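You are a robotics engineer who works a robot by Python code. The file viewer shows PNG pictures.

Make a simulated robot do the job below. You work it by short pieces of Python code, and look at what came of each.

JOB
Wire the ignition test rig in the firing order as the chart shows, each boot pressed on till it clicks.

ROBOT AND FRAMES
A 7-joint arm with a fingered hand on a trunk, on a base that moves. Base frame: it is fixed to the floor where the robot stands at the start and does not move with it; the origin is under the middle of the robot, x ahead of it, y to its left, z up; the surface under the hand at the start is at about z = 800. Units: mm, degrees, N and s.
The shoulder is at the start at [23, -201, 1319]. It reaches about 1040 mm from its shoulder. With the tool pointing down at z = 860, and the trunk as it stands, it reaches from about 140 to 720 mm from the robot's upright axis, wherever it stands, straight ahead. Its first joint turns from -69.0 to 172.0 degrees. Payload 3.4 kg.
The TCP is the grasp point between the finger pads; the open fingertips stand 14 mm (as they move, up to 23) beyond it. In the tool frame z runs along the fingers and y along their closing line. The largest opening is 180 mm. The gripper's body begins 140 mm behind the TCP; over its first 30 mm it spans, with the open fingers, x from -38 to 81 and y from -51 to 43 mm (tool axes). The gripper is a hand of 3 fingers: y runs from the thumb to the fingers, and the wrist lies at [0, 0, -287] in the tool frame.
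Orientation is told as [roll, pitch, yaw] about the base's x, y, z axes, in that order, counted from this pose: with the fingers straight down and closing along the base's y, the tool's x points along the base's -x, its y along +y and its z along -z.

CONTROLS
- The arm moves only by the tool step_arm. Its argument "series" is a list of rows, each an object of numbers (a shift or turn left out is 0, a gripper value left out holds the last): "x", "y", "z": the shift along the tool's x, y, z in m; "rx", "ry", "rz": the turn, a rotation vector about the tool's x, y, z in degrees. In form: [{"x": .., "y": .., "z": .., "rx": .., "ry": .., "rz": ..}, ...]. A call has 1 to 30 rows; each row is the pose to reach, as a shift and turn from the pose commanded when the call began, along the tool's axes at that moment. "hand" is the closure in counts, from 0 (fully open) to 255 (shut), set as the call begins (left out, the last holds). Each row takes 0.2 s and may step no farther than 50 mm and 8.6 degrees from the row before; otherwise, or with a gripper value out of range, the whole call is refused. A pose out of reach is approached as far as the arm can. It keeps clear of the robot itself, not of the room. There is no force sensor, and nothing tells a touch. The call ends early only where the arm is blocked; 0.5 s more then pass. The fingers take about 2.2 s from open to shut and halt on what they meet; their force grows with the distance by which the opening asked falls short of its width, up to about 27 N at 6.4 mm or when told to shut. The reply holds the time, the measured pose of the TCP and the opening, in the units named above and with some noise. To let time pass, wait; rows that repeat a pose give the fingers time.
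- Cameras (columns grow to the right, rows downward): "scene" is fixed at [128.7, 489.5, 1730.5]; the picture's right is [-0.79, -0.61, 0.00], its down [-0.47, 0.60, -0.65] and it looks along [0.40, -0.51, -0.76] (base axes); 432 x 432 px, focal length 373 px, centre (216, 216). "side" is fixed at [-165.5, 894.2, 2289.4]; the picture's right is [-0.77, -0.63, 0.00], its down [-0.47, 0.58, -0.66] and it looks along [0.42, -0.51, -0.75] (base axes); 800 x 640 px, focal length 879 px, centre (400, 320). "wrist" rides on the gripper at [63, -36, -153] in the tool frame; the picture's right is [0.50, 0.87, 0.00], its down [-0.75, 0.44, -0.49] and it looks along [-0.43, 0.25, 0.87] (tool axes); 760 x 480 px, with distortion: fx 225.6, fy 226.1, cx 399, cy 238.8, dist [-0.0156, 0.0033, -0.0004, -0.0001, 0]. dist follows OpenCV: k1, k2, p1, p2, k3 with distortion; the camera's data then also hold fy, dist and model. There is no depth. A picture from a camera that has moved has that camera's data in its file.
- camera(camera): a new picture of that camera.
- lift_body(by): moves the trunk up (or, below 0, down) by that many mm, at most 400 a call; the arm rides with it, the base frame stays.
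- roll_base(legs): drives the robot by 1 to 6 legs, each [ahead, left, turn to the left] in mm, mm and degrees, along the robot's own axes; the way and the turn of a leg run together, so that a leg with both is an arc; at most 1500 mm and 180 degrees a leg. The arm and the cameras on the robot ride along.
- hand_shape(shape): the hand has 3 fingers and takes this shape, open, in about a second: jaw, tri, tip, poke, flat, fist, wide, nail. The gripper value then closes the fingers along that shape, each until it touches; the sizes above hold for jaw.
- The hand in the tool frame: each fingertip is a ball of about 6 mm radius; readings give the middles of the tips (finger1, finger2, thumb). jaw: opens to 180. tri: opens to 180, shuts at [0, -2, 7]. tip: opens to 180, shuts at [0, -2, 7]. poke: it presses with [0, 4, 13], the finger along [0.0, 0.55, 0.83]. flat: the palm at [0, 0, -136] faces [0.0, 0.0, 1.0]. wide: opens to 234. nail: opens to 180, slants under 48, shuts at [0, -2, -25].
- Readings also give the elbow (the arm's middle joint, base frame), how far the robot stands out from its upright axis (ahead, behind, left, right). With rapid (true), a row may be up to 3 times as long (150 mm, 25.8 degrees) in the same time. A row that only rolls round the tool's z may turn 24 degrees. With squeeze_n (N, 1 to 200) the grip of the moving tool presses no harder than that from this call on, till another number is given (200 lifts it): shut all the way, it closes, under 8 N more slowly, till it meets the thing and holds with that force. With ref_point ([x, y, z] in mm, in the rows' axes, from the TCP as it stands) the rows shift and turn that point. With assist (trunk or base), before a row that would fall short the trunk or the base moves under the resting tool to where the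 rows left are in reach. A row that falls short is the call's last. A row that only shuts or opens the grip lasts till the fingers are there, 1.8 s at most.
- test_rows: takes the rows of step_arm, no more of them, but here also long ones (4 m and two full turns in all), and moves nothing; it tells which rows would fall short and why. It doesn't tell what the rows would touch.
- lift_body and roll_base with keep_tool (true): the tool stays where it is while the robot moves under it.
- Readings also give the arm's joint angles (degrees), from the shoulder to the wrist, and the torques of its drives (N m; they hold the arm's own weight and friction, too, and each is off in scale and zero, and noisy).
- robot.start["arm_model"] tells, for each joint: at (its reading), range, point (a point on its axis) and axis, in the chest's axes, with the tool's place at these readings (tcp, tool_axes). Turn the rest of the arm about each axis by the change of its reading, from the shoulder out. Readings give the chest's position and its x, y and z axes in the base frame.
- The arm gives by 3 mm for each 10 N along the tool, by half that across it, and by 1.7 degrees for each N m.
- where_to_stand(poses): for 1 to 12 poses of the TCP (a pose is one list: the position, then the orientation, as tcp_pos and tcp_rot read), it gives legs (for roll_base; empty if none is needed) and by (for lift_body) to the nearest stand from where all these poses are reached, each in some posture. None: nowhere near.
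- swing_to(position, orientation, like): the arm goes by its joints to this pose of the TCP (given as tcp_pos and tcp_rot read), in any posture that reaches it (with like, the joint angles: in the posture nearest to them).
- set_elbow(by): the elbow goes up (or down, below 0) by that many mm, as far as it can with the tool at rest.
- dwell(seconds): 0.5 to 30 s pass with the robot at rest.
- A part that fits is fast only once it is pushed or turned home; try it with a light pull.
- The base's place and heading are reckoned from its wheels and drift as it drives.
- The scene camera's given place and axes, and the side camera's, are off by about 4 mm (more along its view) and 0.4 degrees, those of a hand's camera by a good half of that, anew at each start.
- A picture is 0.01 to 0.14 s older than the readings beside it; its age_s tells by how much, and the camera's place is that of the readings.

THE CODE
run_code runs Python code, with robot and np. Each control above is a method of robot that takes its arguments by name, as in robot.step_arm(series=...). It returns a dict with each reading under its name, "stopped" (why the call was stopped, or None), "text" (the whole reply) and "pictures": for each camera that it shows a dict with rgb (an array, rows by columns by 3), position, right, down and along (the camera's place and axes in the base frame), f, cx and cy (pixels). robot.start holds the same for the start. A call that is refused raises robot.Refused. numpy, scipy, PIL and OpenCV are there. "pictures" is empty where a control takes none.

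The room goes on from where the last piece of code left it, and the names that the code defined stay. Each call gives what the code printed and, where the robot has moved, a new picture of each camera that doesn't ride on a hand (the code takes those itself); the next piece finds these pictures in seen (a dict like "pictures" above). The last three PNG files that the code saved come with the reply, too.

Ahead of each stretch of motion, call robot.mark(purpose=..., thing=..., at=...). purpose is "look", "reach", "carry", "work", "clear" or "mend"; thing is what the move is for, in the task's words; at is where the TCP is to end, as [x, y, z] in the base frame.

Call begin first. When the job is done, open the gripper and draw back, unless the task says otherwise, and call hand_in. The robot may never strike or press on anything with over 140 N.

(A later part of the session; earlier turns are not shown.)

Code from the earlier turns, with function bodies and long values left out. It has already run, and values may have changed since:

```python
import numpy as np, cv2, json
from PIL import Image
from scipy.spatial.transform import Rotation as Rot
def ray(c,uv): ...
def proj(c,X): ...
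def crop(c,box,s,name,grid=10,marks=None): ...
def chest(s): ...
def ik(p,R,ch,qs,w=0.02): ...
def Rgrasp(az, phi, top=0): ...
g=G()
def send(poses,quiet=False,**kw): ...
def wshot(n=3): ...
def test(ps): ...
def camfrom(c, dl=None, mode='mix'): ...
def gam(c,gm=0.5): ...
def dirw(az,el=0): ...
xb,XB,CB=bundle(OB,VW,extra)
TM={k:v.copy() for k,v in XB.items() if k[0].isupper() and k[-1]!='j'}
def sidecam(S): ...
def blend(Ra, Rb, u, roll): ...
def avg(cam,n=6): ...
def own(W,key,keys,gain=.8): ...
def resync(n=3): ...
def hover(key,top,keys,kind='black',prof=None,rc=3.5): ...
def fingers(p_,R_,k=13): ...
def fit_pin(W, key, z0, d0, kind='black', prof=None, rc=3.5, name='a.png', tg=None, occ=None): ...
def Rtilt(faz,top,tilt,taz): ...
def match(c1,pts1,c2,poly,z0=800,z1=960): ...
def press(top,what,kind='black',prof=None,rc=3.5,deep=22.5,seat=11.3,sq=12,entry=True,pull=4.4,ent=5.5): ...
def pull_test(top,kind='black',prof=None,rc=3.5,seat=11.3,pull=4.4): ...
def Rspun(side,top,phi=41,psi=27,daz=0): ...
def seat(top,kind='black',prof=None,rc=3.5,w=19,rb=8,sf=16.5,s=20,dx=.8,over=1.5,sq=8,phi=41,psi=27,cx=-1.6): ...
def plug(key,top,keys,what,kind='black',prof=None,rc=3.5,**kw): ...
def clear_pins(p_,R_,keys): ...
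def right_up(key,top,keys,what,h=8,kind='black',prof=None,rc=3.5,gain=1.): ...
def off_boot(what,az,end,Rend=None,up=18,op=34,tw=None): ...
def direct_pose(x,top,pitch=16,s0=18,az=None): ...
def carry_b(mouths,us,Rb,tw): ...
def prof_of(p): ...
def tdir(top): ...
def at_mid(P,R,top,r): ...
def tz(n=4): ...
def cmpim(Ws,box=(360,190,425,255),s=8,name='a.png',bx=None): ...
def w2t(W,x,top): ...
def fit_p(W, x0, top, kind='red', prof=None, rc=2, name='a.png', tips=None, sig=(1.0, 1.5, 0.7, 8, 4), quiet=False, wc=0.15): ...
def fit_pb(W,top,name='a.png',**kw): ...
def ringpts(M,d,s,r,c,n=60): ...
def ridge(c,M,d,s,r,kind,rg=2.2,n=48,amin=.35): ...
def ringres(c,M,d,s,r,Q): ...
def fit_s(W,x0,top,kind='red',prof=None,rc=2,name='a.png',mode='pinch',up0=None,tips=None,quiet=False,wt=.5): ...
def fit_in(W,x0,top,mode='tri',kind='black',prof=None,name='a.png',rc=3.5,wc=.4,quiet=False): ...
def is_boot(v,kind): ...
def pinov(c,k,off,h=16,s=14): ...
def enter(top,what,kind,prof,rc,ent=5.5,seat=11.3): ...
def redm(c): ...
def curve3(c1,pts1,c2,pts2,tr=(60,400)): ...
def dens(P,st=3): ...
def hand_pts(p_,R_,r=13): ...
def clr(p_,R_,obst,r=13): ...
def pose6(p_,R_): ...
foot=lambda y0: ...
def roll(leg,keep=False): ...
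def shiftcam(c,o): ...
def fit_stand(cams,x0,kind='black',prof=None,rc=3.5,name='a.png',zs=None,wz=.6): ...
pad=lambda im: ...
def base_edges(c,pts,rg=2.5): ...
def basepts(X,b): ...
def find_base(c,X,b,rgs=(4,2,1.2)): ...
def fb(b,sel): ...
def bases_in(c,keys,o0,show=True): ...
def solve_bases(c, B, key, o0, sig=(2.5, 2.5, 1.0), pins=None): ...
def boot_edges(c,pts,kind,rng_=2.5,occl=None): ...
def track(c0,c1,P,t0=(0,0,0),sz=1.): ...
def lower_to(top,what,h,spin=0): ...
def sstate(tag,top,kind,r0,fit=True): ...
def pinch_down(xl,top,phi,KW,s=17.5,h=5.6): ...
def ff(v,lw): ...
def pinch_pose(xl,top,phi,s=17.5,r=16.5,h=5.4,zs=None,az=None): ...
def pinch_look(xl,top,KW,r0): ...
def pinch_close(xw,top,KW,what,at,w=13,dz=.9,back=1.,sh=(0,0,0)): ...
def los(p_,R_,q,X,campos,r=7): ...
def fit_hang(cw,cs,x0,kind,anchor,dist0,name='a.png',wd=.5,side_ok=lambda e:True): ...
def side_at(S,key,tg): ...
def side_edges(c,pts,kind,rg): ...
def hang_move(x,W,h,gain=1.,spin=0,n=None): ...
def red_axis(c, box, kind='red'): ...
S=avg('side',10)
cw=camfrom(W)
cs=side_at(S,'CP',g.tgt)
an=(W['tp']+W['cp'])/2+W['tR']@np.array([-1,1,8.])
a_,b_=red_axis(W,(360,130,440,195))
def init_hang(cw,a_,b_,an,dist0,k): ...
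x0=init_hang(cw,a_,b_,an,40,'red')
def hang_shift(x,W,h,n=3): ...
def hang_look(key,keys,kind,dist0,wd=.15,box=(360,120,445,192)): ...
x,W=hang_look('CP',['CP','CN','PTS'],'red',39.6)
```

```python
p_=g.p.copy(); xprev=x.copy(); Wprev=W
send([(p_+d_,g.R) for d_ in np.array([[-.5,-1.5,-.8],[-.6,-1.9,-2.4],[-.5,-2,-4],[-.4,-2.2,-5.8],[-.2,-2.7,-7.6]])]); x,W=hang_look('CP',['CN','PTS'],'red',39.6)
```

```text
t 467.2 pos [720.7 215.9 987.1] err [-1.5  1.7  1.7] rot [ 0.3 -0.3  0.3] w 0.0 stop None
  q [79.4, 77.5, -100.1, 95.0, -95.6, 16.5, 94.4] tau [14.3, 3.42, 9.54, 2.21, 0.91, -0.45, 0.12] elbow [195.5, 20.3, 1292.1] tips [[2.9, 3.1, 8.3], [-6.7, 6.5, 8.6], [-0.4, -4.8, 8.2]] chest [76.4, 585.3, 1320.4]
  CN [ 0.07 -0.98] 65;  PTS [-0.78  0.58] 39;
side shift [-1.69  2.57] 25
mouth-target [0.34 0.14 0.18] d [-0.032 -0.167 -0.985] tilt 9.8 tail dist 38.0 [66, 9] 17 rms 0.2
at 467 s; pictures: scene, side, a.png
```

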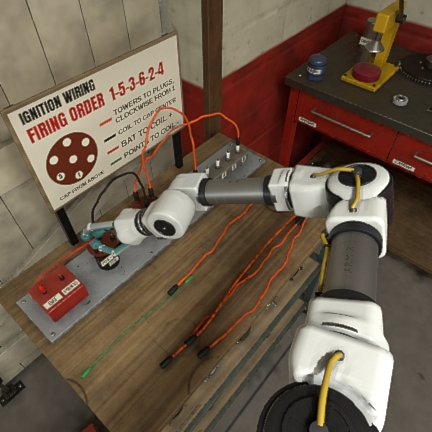

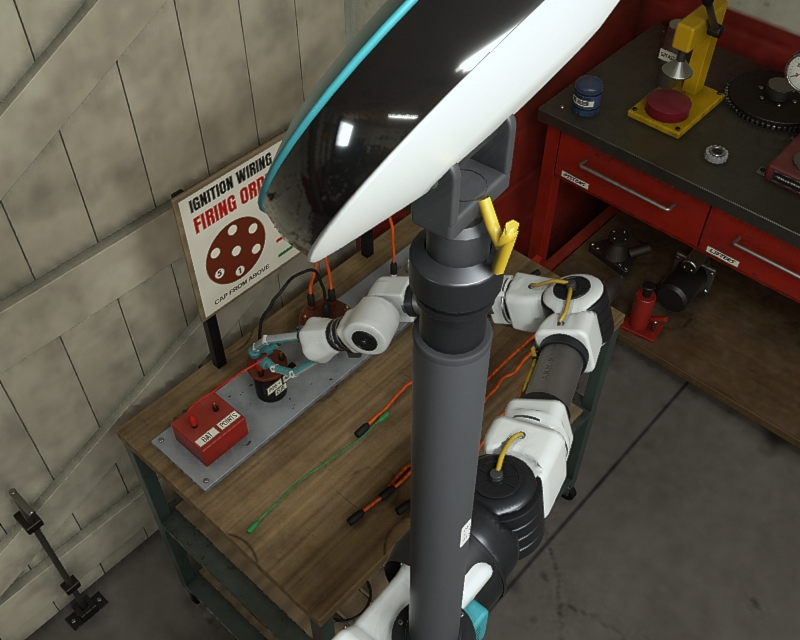

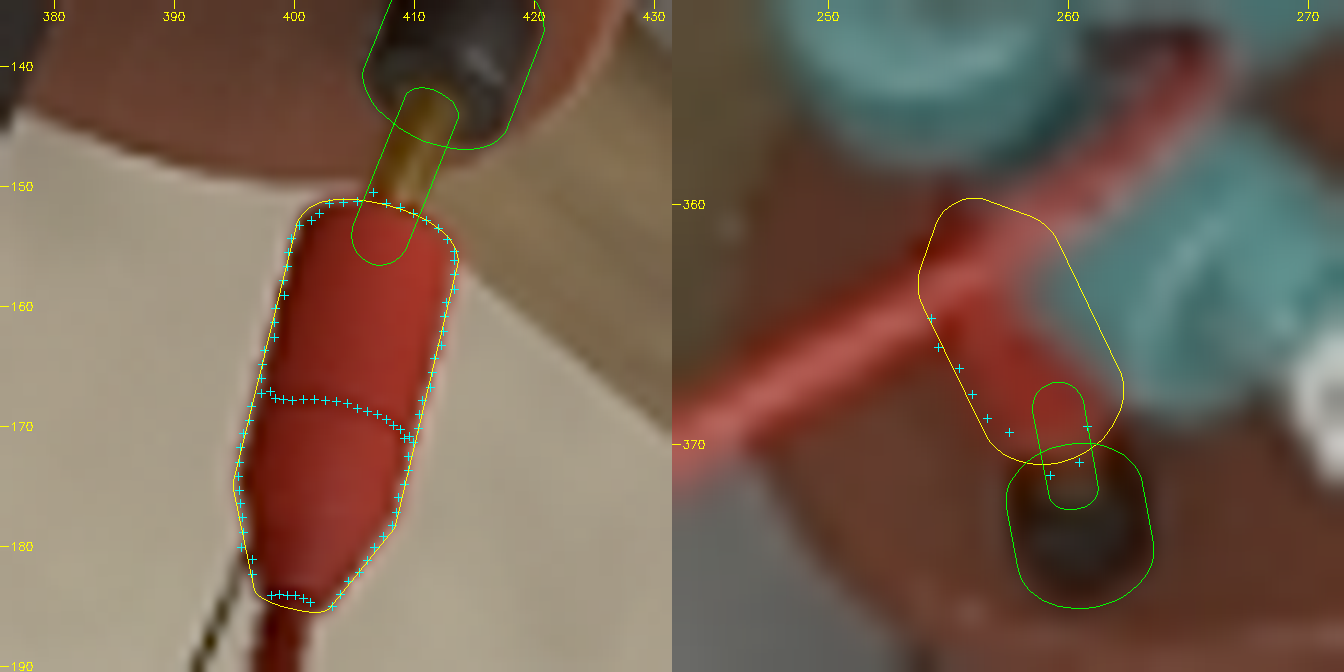

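```python
p_=g.p.copy(); vv=np.array([.9,.42,0])
send([(p_+d_,g.R) for d_ in (vv*2+[0,-.5,0],vv*3.5+[0,-1.5,-.3],vv*1.5+[0,-3,-.6],vv*-1.5+[0,-3.5,-1],vv*-3+[0,-3.5,-1],vv*-2+[0,-3.5,-1])]); x,W=hang_look('CP',['CN','PTS'],'red',39,wd=.08)
```

```text
t 468.8 pos [721.  211.7 985.9] err [0.6 1.8 1.5] rot [ 0.3 -0.3  0.2] w 0.0 stop None
  q [78.8, 77.9, -100.0, 94.6, -93.2, 16.0, 91.7] tau [15.2, 3.62, 9.68, 1.89, 1.09, -0.44, 0.07] elbow [191.8, 21.0, 1291.4] tips [[2.9, 3.1, 8.3], [-6.7, 6.5, 8.6], [-0.4, -4.8, 8.2]] chest [76.4, 585.2, 1320.4]
  CN [0.37 0.43] 63;  PTS [-0.91  1.28] 39;
side shift [1.36 1.3 ] 7
mouth-target [ 5.33  2.8  -2.2 ] d [-0.11  -0.121 -0.987] tilt 9.4 tail dist 43.8 [63, 10] 18 rms 0.22
at 469 s; pictures: scene, side, a.png
```

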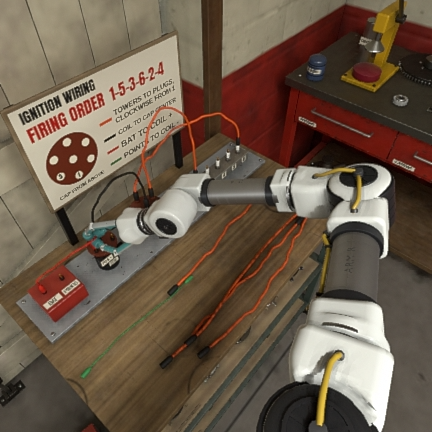

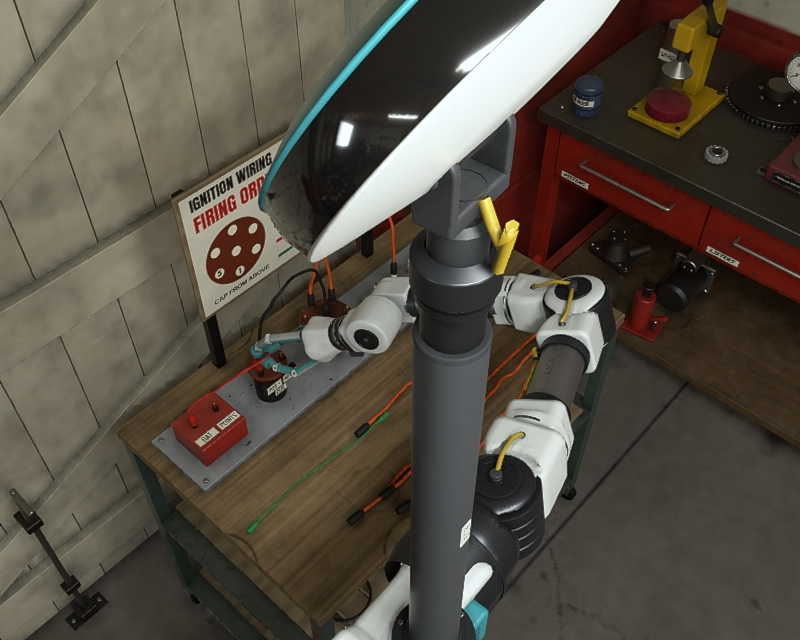

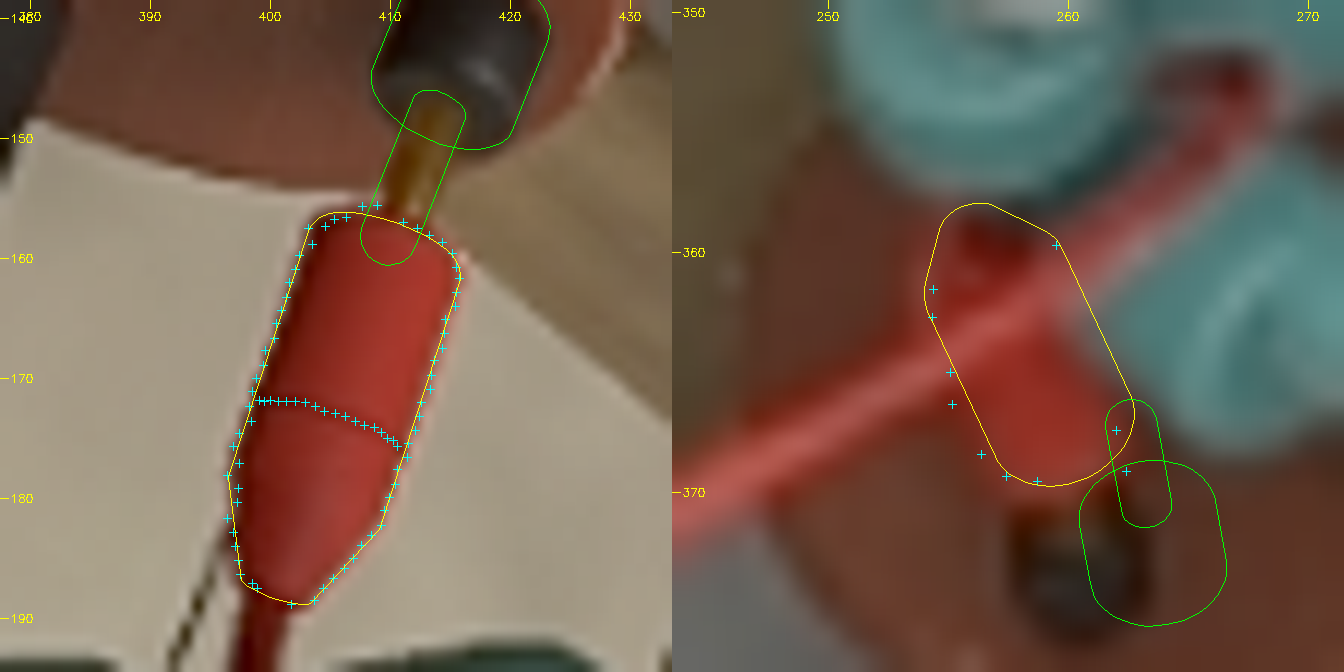

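```python
W,cw,cs,x0,an=g.hl; S0=cs['rgb']; cs=dict(CB['side']); cs['rgb']=S0; cs['cx']+=-1.75; cs['cy']+=2.2
x=fit_hang(cw,cs,x0,'red',an,38,wd=.08)
Image.fromarray(crop(gam(W,.8),(370,120,450,230),10,None)).save('b.png')
```

```text
mouth-target [1.07 0.73 0.3 ] d [-0.097 -0.112 -0.989] tilt 8.5 tail dist 38.8 [64, 11] 18 rms 0.25
at 469 s; pictures: a.png, b.png
```

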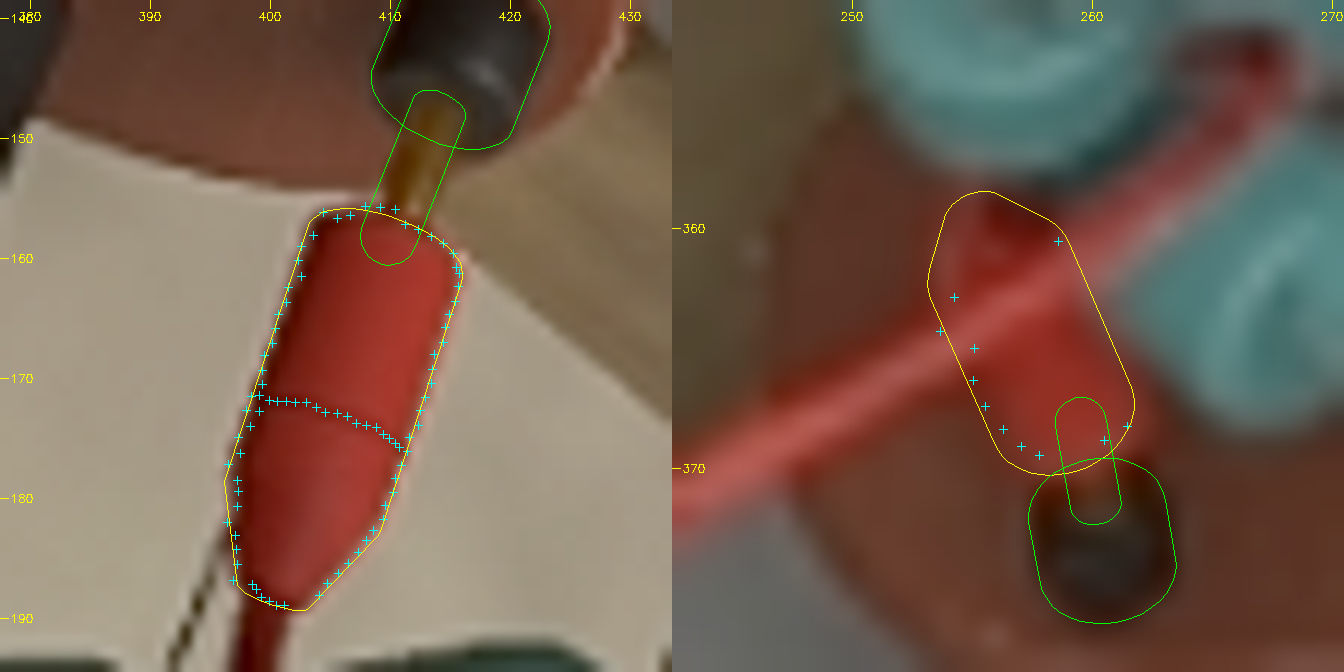

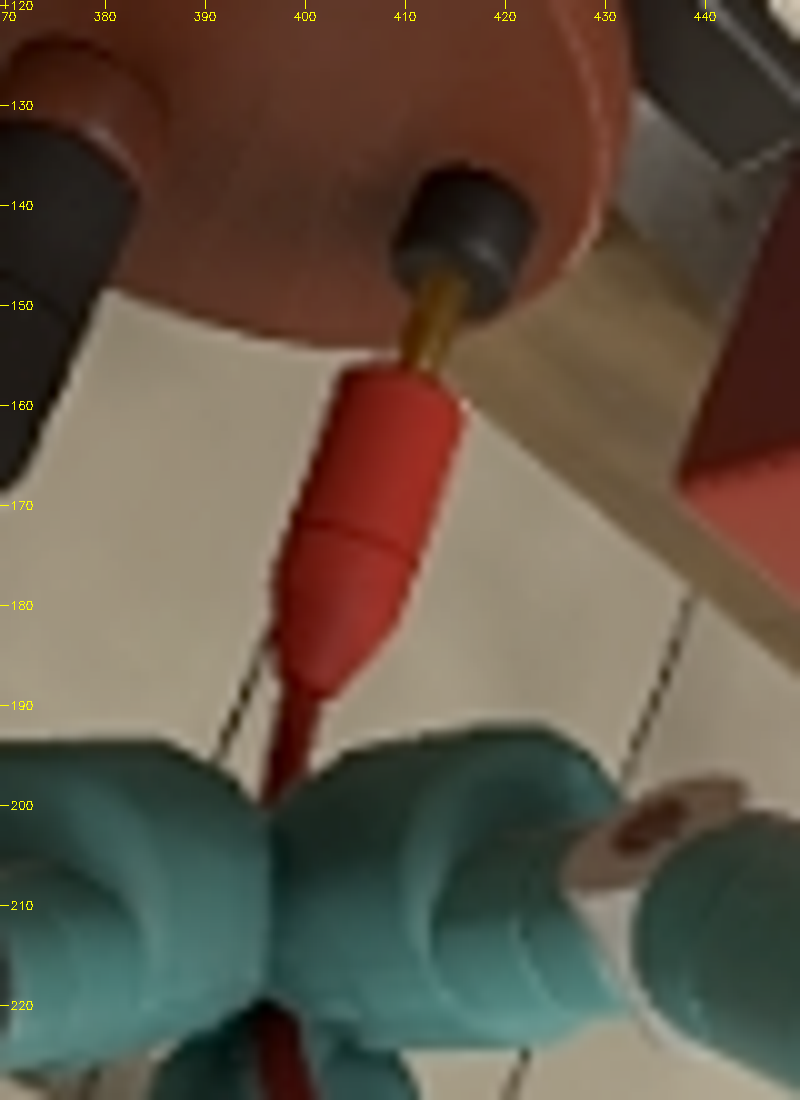

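```python
def side_fix(S,key,tg,sh0):
    c=sidecam(S); c['cx']+=sh0[0]; c['cy']+=sh0[1]; return c
def hang_look(key,keys,kind,dist0,wd=.15,box=(360,120,445,192),upd=True):
    W=wshot(6); S=avg('side',14); cw=camfrom(W); o0=g.tgt-TM[key]; B,_=bases_in(cw,keys,o0)
    if key in B and upd: o,hd=solve_bases(cw,B,key,o0,sig=(1.5,1.5,.4)); g.tgt=TM[key]+o; print('off',o.round(2))
    cs=sidecam(S); sh=g.spx-proj(cs,g.tgt); cs['cx']+=sh[0]; cs['cy']+=sh[1]
    an=(W['tp']+W['cp'])/2+W['tR']@np.array([-1,1,8.]); a_,b_=red_axis(W,box,kind); x0=init_hang(cw,a_,b_,an,dist0,kind)
    g.hl=(W,cw,cs,x0,an); x=fit_hang(cw,cs,x0,kind,an,dist0,wd=wd); v=x[:3]-cw['position']; v[2]=0; v/=np.linalg.norm(v); e=x[:3]-g.tgt; print('depth',round(e@v,2),'lateral',round(e@[-v[1],v[0],0],2),'M',(W['tR'].T@(x[:3]-(W['tp']+W['cp'])/2)).round(2)); return x,W
c=sidecam(S); c['cx']+=-1.75; c['cy']+=2.14; g.spx=proj(c,g.tgt); print(g.spx)
p_=g.p.copy(); send([(p_+d_,g.R) for d_ in np.array([[.2,1.2,3],[.4,2.6,6.5],[.4,3.6,9.5],[.4,4,9]])]); x,W=hang_look('CP',['CP','CN','PTS'],'red',39.6)
```

```text
[259.52995206 368.04930962]
t 470.0 pos [719.6 214.7 994.9] err [-1.2  0.8  1.5] rot [ 0.3 -0.3  0.2] w 0.0 stop None
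  q [79.6, 78.0, -99.4, 95.5, -95.3, 17.5, 94.2] tau [14.65, 3.31, 9.91, 2.27, 1.01, -0.62, 0.12] elbow [192.4, 19.7, 1293.7] tips [[2.9, 3.1, 8.3], [-6.7, 6.5, 8.6], [-0.4, -4.8, 8.2]] chest [76.6, 585.2, 1320.4]
  CP [0.27 0.13] 48;  CN [ 0.23 -0.99] 65;  PTS [-0.48  0.96] 39;
off [ 0.62 -4.85 -0.01]
mouth-target [ 2.03 -0.39  5.36] d [ 0.082 -0.143 -0.986] tilt 9.5 tail dist 39.8 [65, 11] 16 rms 0.19
depth 1.7 lateral -1.18 M [ 37.29 -10.49  60.34]
at 470 s; pictures: scene, side, a.png
```

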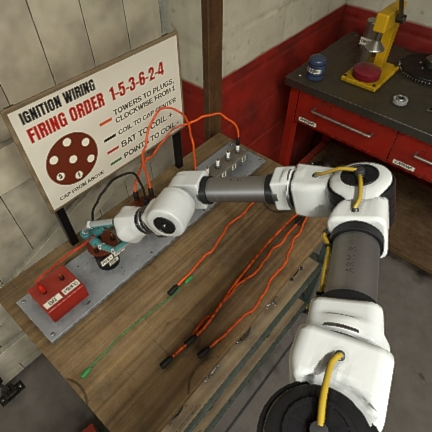

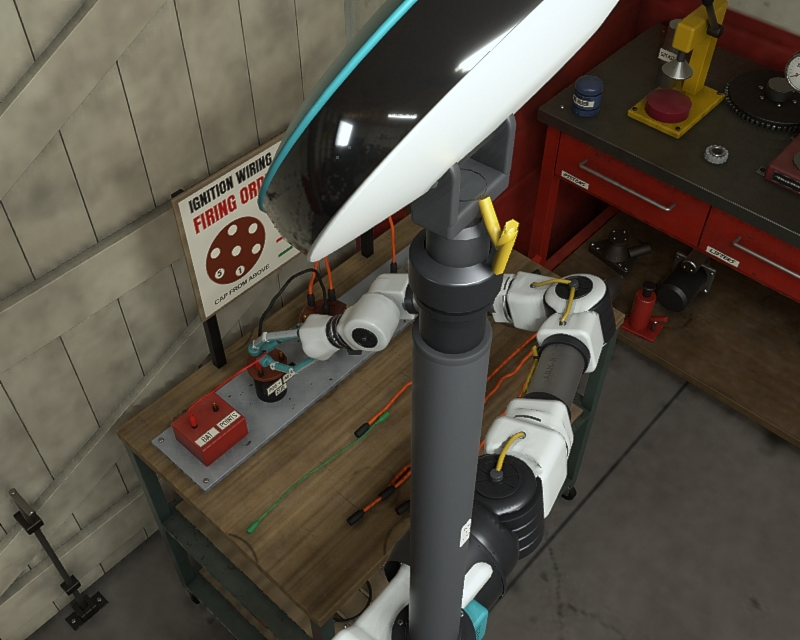

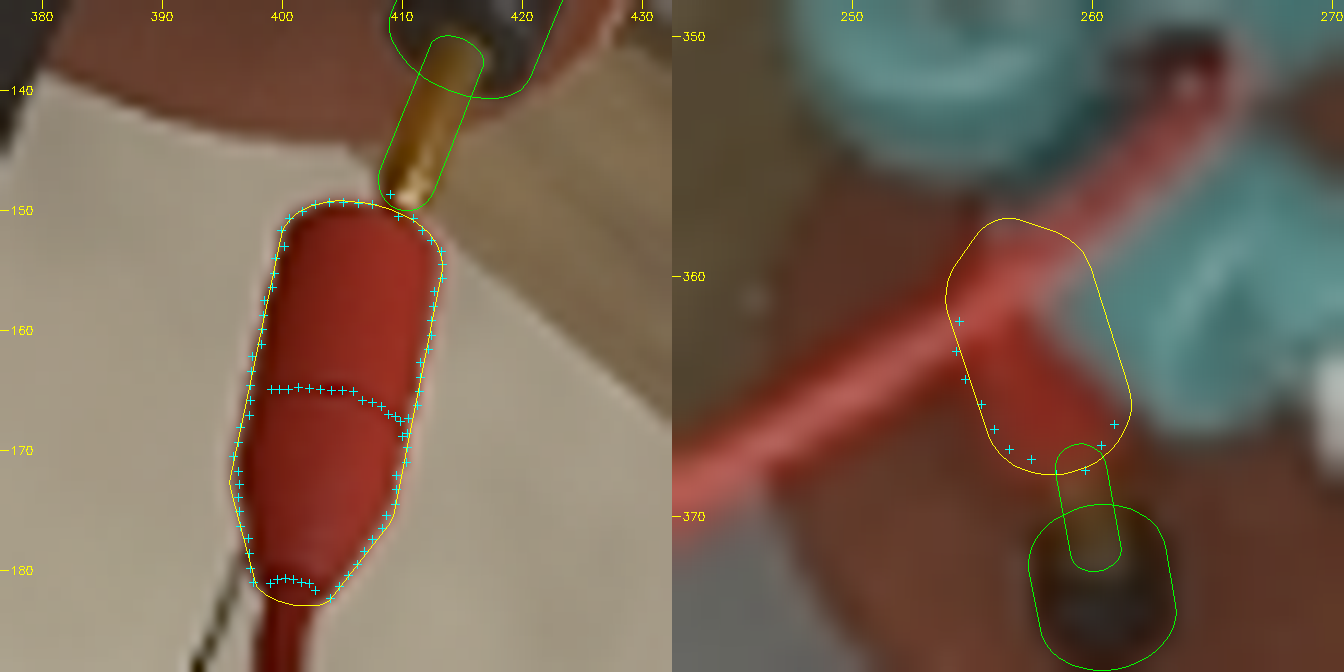

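```python
p_=g.p.copy(); send([(p_+d_,g.R) for d_ in np.array([[-1.6,.2,-1],[-2.5,.3,-2.4],[-2.5,.3,-4]])]); x,W=hang_look('CP',['CP','CN','PTS'],'red',39.7,wd=.5)
```

```text
t 470.9 pos [718.9 214.2 989.7] err [0.6 0.  0.3] rot [ 0.2 -0.2  0.3] w 0.0 stop None
  q [79.3, 78.1, -99.5, 95.7, -95.7, 17.1, 94.5] tau [14.56, 3.57, 9.77, 1.98, 1.17, -0.68, 0.05] elbow [189.4, 19.9, 1293.1] tips [[2.9, 3.1, 8.3], [-6.7, 6.5, 8.6], [-0.4, -4.8, 8.2]] chest [76.6, 585.1, 1320.4]
  CP [-0.24 -0.49] 47;  CN [ 0.07 -1.3 ] 60;  PTS [-0.93  0.43] 39;
off [ 0.5  -5.29 -0.08]
mouth-target [-0.86  0.14  1.31] d [ 0.082 -0.125 -0.989] tilt 8.6 tail dist 38.7 [63, 12] 17 rms 0.21
depth -0.72 lateral 0.48 M [37.62 -9.96 59.08]
at 471 s; pictures: scene, side, a.png
```

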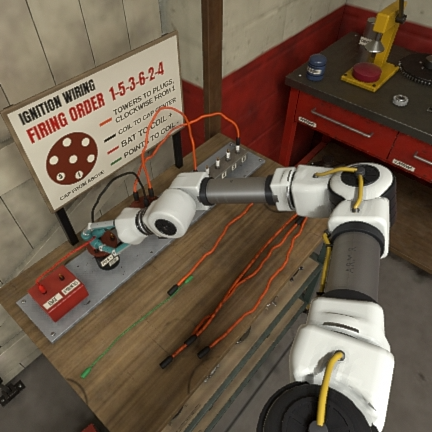

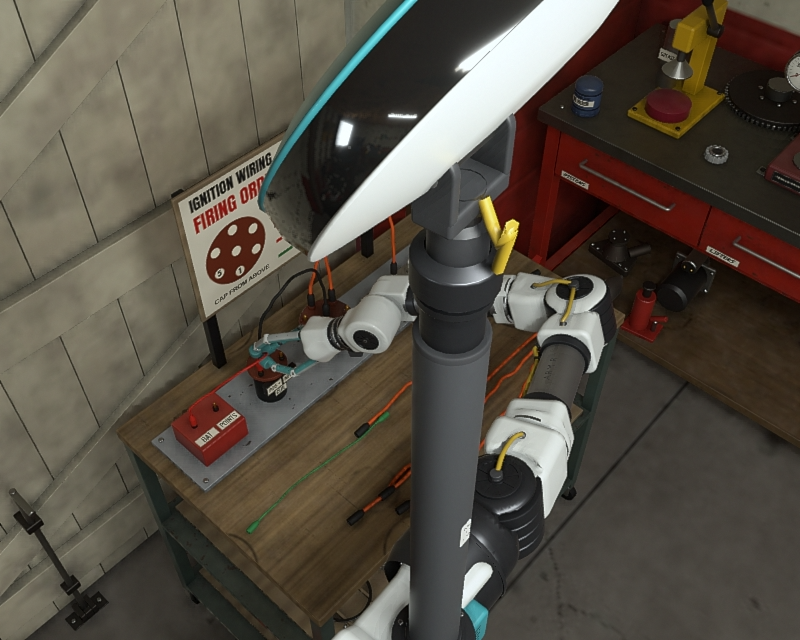

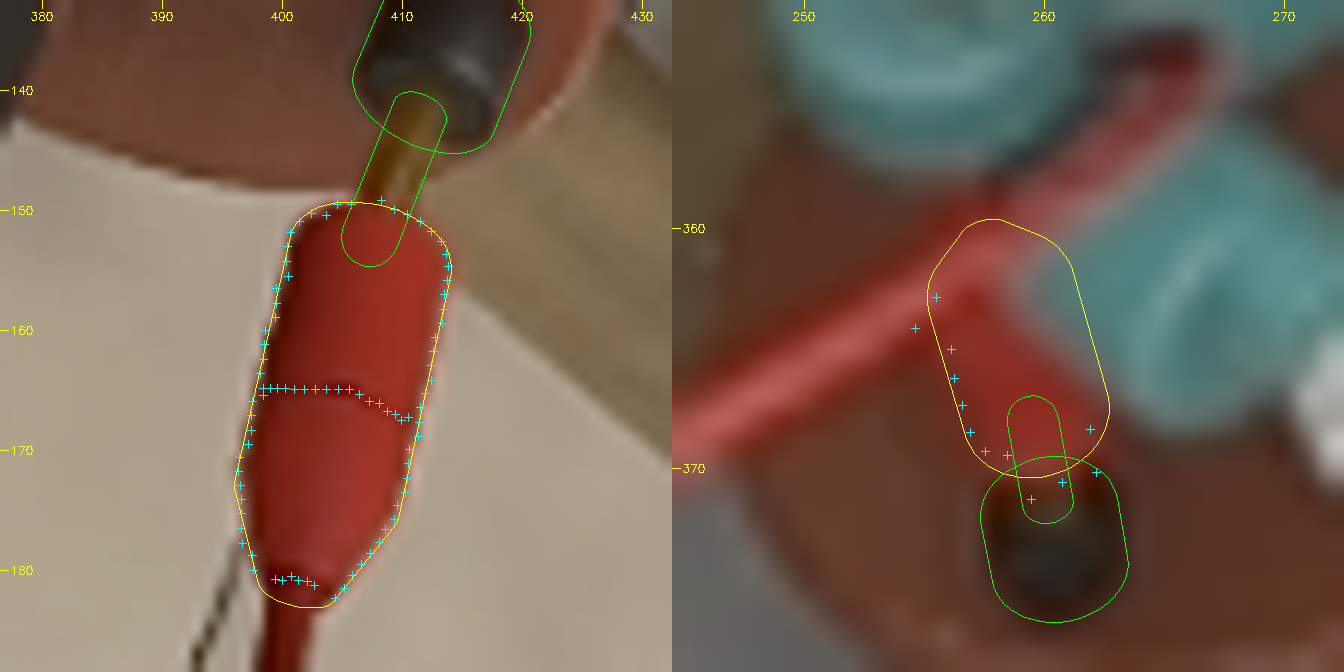

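```python
p_=g.p.copy(); send([(p_+d_,g.R) for d_ in np.array([[.2,-.4,-1.2],[.3,-.6,-2.6],[.4,-.9,-4.2],[.5,-1.2,-6]])]); x,W=hang_look('CP',['CN','PTS'],'red',39,wd=.3)
```

```text
t 472.1 pos [720.3 214.5 983.2] err [ 1.5  1.5 -0.2] rot [ 0.2 -0.2  0.3] w 0.0 stop None
  q [78.5, 77.7, -99.7, 95.0, -95.4, 16.1, 94.0] tau [14.05, 3.83, 9.46, 1.91, 0.92, -0.52, 0.11] elbow [194.0, 22.3, 1291.0] tips [[2.9, 3.1, 8.3], [-6.7, 6.5, 8.6], [-0.4, -4.8, 8.2]] chest [76.5, 585.2, 1320.4]
  CN [-0.02 -0.59] 65;  PTS [-1.11  0.75] 39;
mouth-target [-0.41 -0.61  0.25] d [-0.18  -0.232 -0.956] tilt 17.1 tail dist 38.6 [65, 12] 17 rms 0.21
depth -0.63 lateral -0.38 M [33.84 -9.85 55.48]
at 472 s; pictures: scene, side, a.png
```

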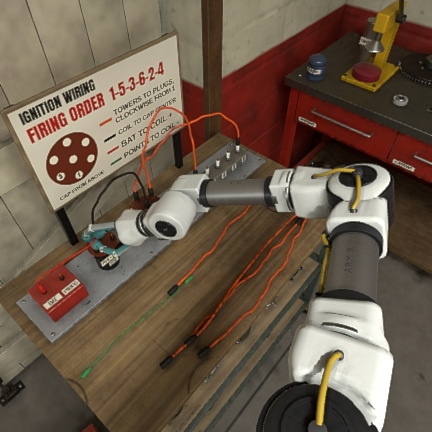

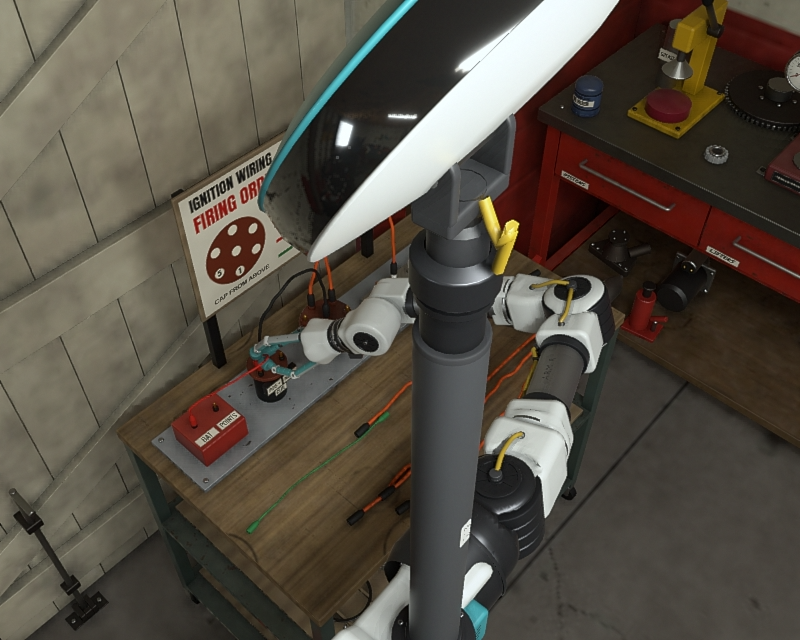

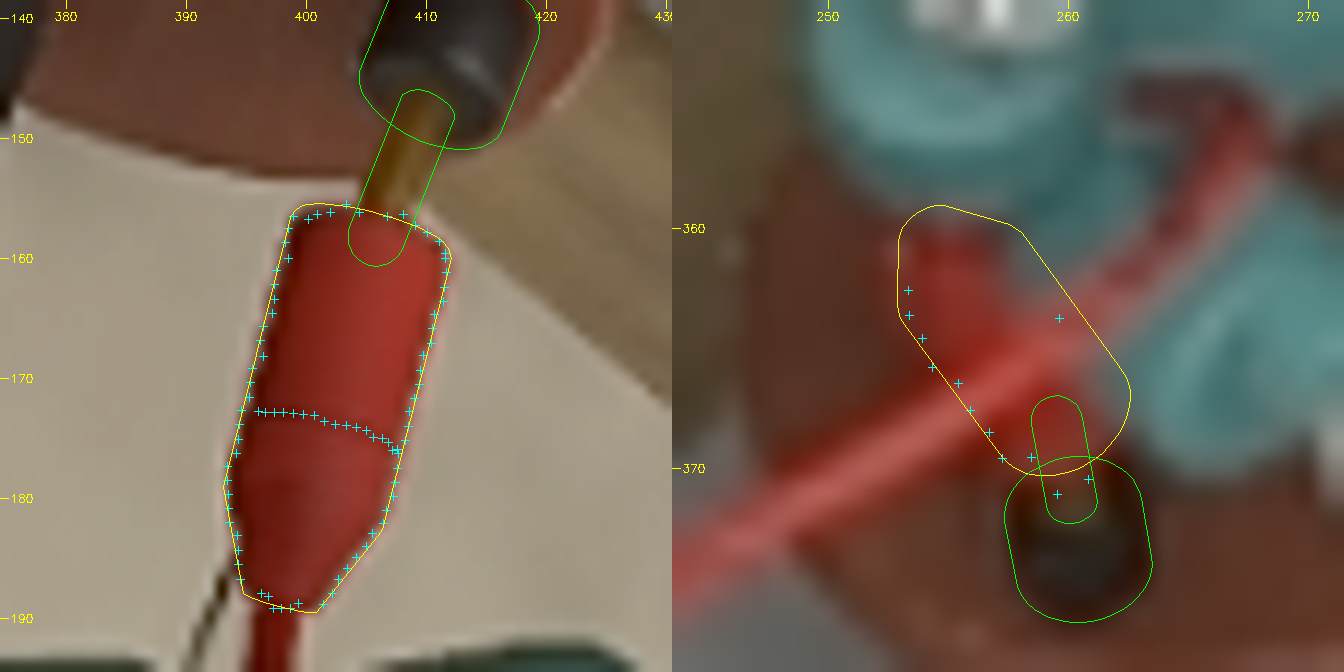

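```python
Rf=Rtilt(256,0,14,228); Ra=g.R.copy(); eo=(W['tp']-W['cp'])/2
ring0=g.p+Ra@np.array([0,0,7.]); mo=g.tgt-eo+[0,0,.3]; print('ring-mouth',(ring0-mo).round(1),np.linalg.norm(ring0-mo))
tw=np.degrees(Rot.from_matrix(Ra.T@Rf).as_rotvec()[2]); rel0=ring0-mo
def ring_pose(u):
    rel=np.r_[rel0[:2]*(1-u)**1.6,rel0[2]+(32-rel0[2])*u]; R_=blend(Ra,Rf,min(1,u*1.15),tw); return (mo+rel-R_@np.array([0,0,7.]),R_)
for u in (0,.25,.5,.75,1):
    p_,R_=ring_pose(u); print(u,np.linalg.norm(p_+R_@[0,0,7]-mo).round(1),clr(p_,R_,{k:g.ob[k] for k in ('K','HT')},8.5))
p_,R_=ring_pose(1); print(clr(p_-[0,0,28],R_,{k:g.ob[k] for k in ('K','HT')},13), clear_pins(p_-[0,0,28],R_,['CN','HT']))
test([ring_pose(u) for u in np.linspace(.08,1,13)]+[(p_-[0,0,30],R_)])
```

```text
ring-mouth [-19.7   1.3  56.6] 59.983740157832614
0 60.0 {'K': (37.6, 't'), 'HT': (50.9, 't')}
0.25 52.0 {'K': (30.4, 't'), 'HT': (41.4, 't')}
0.5 44.8 {'K': (24.9, 't'), 'HT': (33.5, 't')}
0.75 38.2 {'K': (21.3, 't'), 'HT': (27.4, 't')}
1 32.0 {'K': (18.2, '2'), 'HT': (22.7, 't')}
{'K': (13.8, 'p'), 'HT': (13.2, '2')} (8.5, 'f2', 'HT')
every row is in reach
fingertips at the last pose, as now bent (base frame): [[742.0, 218.0, 924.0], [753.0, 219.0, 926.0], [743.0, 210.0, 923.0]]
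at 472 s; pictures: scene, side
```

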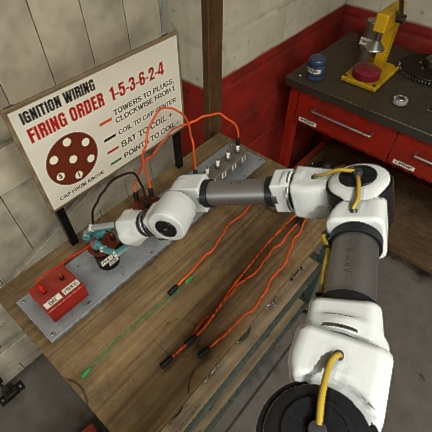

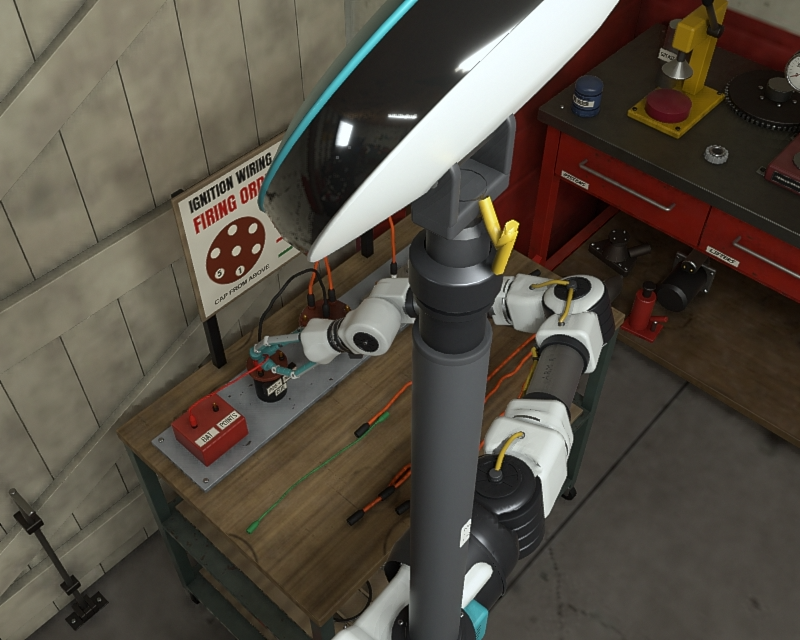

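```python
robot.mark(purpose="work",thing="red wire's boot",at=list((ring_pose(1)[0]-[0,0,6]).round()))
send([(g.p,g.R)]+[ring_pose(u) for u in (.04,.11,.19,.27,.33)],hand=250,squeeze_n=8)
W=wshot(3); S=avg('side',6); cw=camfrom(W); print(g.last['fingertips'],g.last['gripper_width'])
def two(W,S,tg,name='a.png'):
    cw=camfrom(W); a_=crop(gam(W,.75),(360,135,450,275),7,None,marks=proj(cw,[tg])); q=proj(sidecam(S),tg); b_=crop(gam(S,.7),(q[0]-40,q[1]-45,q[0]+30,q[1]+25),14,None)
    Image.fromarray(np.hstack([a_,b_[:980]])).save(name)
two(W,S,g.tgt)
```

```text
t 475.2 pos [729.2 213.9 976.8] err [-0.3  1.5  0.3] rot [ 0.1 -0.3  0.1] w 4.9 stop None
  q [82.8, 70.9, -97.8, 86.0, -84.7, 37.6, 96.7] tau [17.2, 3.02, 9.61, 2.0, 1.01, -0.44, 0.11] elbow [240.5, 35.6, 1295.4] tips [[7.6, 4.2, 7.3], [-6.8, 4.2, 6.8], [0.5, -7.3, 7.6]] chest [76.9, 585.3, 1320.4]
[[7.6, 4.2, 7.3], [-6.8, 4.2, 6.8], [0.5, -7.3, 7.6]] 4.9
at 475 s; pictures: scene, side, a.png
```

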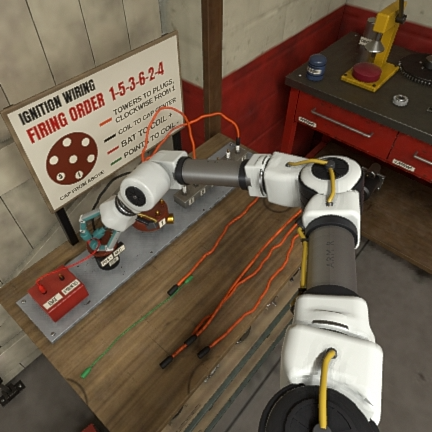

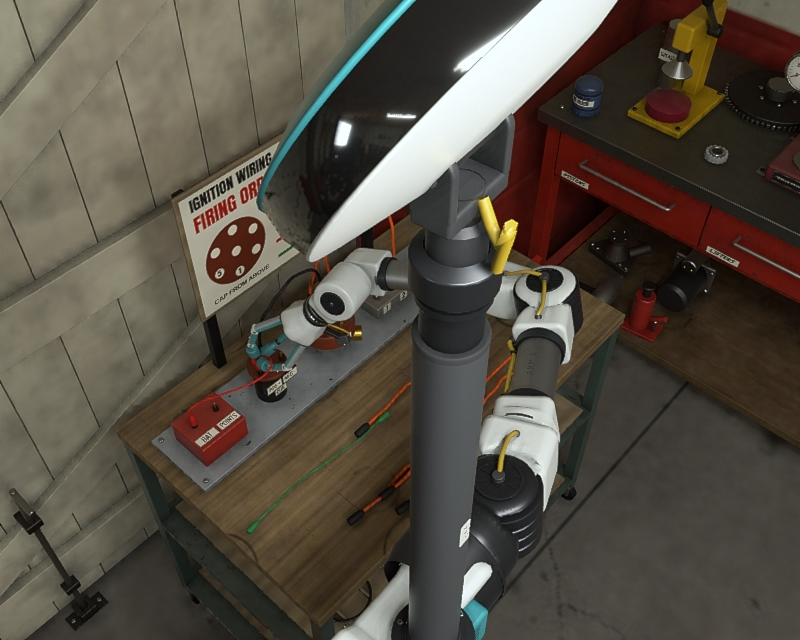

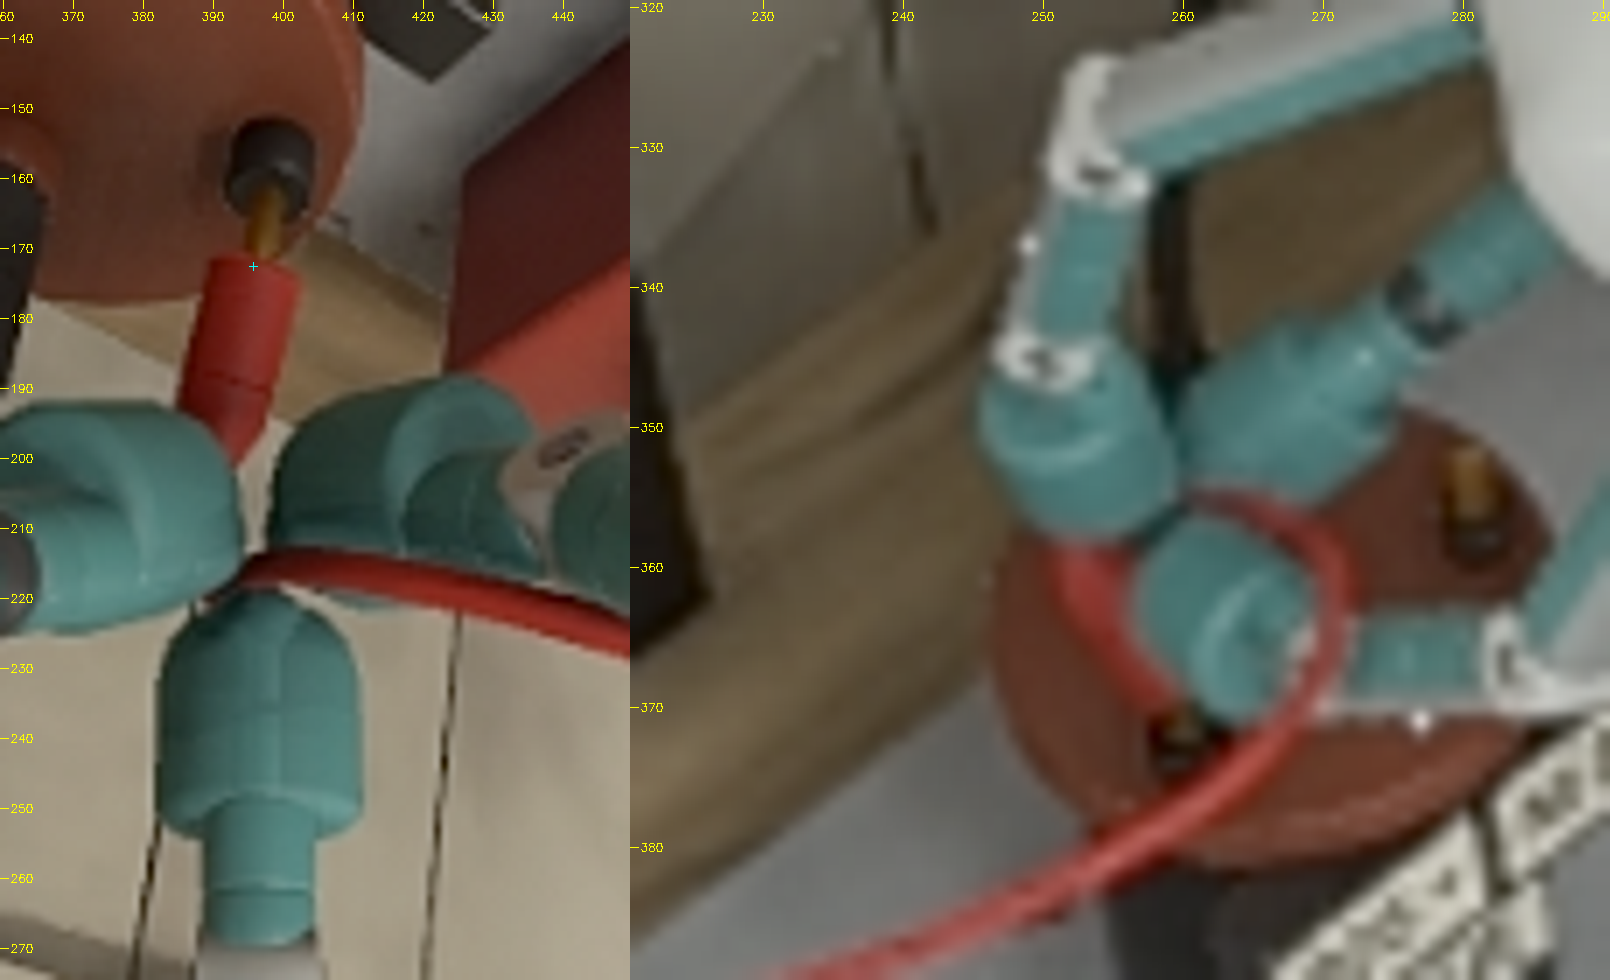

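```python
P=g.ob['wire'][0]; print(P[0],P[-1],np.linalg.norm(np.diff(P,axis=0),axis=1).sum(),len(P)); print(P[::max(1,len(P)//14)].round())
Image.fromarray(W['rgb']).resize((1520,960),Image.BICUBIC).save('b.png'); crop(gam(S,.8),(160,320,310,470),7,'c.png')
qn=np.array(g.last['joint angles']); ch=chest(g.last); B0=TM['BAT']+g.offB+[0,0,20]
for az in (215,225,235,245):
    for el,z in ((40,880),(50,860),(35,910)):
        Rn=Rgrasp(az,el,0); hh=np.sqrt(300**2-(B0[2]-z)**2); pe=np.r_[(B0+dirw(az)*hh)[:2],z]; q,e=ik(pe,Rn,ch,qn); print(az,el,pe.round(),q.round(),round(e,1),clr(pe,Rn,{k:g.ob[k] for k in('K','HT','box')},8))
```

```text
[618. 383. 813.] [790.55289131 236.38222828 898.8481431 ] 311.8488882847609 105
[[618. 383. 813.]
 [635. 390. 823.]
 [652. 395. 834.]
 [671. 396. 844.]
 [689. 396. 854.]
 [708. 390. 861.]
 [727. 384. 867.]
 [744. 372. 868.]
 [760. 359. 868.]
 [773. 342. 869.]
 [784. 325. 870.]
 [792. 306. 871.]
 [797. 285. 873.]
 [802. 265. 875.]
 [796. 250. 888.]]
215 40 [532. 201. 880.] [  82.   30. -121.   49.  -87.  107.  162.] 0.0 {'K': (110.1, 'p'), 'HT': (115.7, 'p'), 'box': (108.4, 'p')}
215 50 [534. 203. 860.] [  84.   36. -120.   59.  -87.   98.  166.] 0.0 {'K': (114.2, 'p'), 'HT': (123.2, 'p'), 'box': (117.9, 'p')}
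215 35 [531. 201. 910.] [  83.   28. -122.   47.  -88.  113.  160.] 0.0 {'K': (111.0, 'p'), 'HT': (120.4, 'p'), 'box': (120.1, 'p')}
225 40 [565. 161. 880.] [  82.   29. -121.   45.  -94.  104.  151.] 0.0 {'K': (85.3, 'p'), 'HT': (90.1, 'p'), 'box': (103.9, 'p')}
225 50 [567. 163. 860.] [  84.   36. -119.   54.  -93.   96.  154.] 0.0 {'K': (88.4, 'p'), 'HT': (95.9, 'p'), 'box': (113.1, 'p')}
225 35 [564. 161. 910.] [  84.   27. -122.   44.  -95.  109.  149.] 0.0 {'K': (86.6, 'p'), 'HT': (94.8, '2'), 'box': (115.9, 'p')}
235 40 [605. 128. 880.] [  82.   27. -121.   41. -101.  100.  140.] 0.0 {'K': (57.6, 'p'), 'HT': (61.6, '2'), 'box': (102.9, 'p')}
235 50 [607. 130. 860.] [  84.   34. -119.   49.  -98.   93.  142.] 0.0 {'K': (59.3, 'p'), 'HT': (66.7, '2'), 'box': (112.2, 'p')}
235 35 [604. 127. 910.] [  84.   25. -123.   40. -102.  105.  139.] 0.0 {'K': (59.4, 'p'), 'HT': (63.5, '2'), 'box': (115.1, 'p')}
245 40 [650. 102. 880.] [  82.   25. -122.   36. -106.   94.  130.] 0.0 {'K': (29.1, 'p'), 'HT': (29.5, '2'), 'box': (105.8, 'p')}
245 50 [651. 104. 860.] [  83.   31. -119.   42. -102.   88.  130.] 0.0 {'K': (29.3, 'p'), 'HT': (34.9, '2'), 'box': (115.1, 'p')}
245 35 [650. 101. 910.] [  83.   23. -123.   36. -108.   98.  130.] 0.0 {'K': (31.0, 'p'), 'HT': (33.0, '2'), 'box': (117.6, 'p')}
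at 475 s; pictures: b.png, c.png
```

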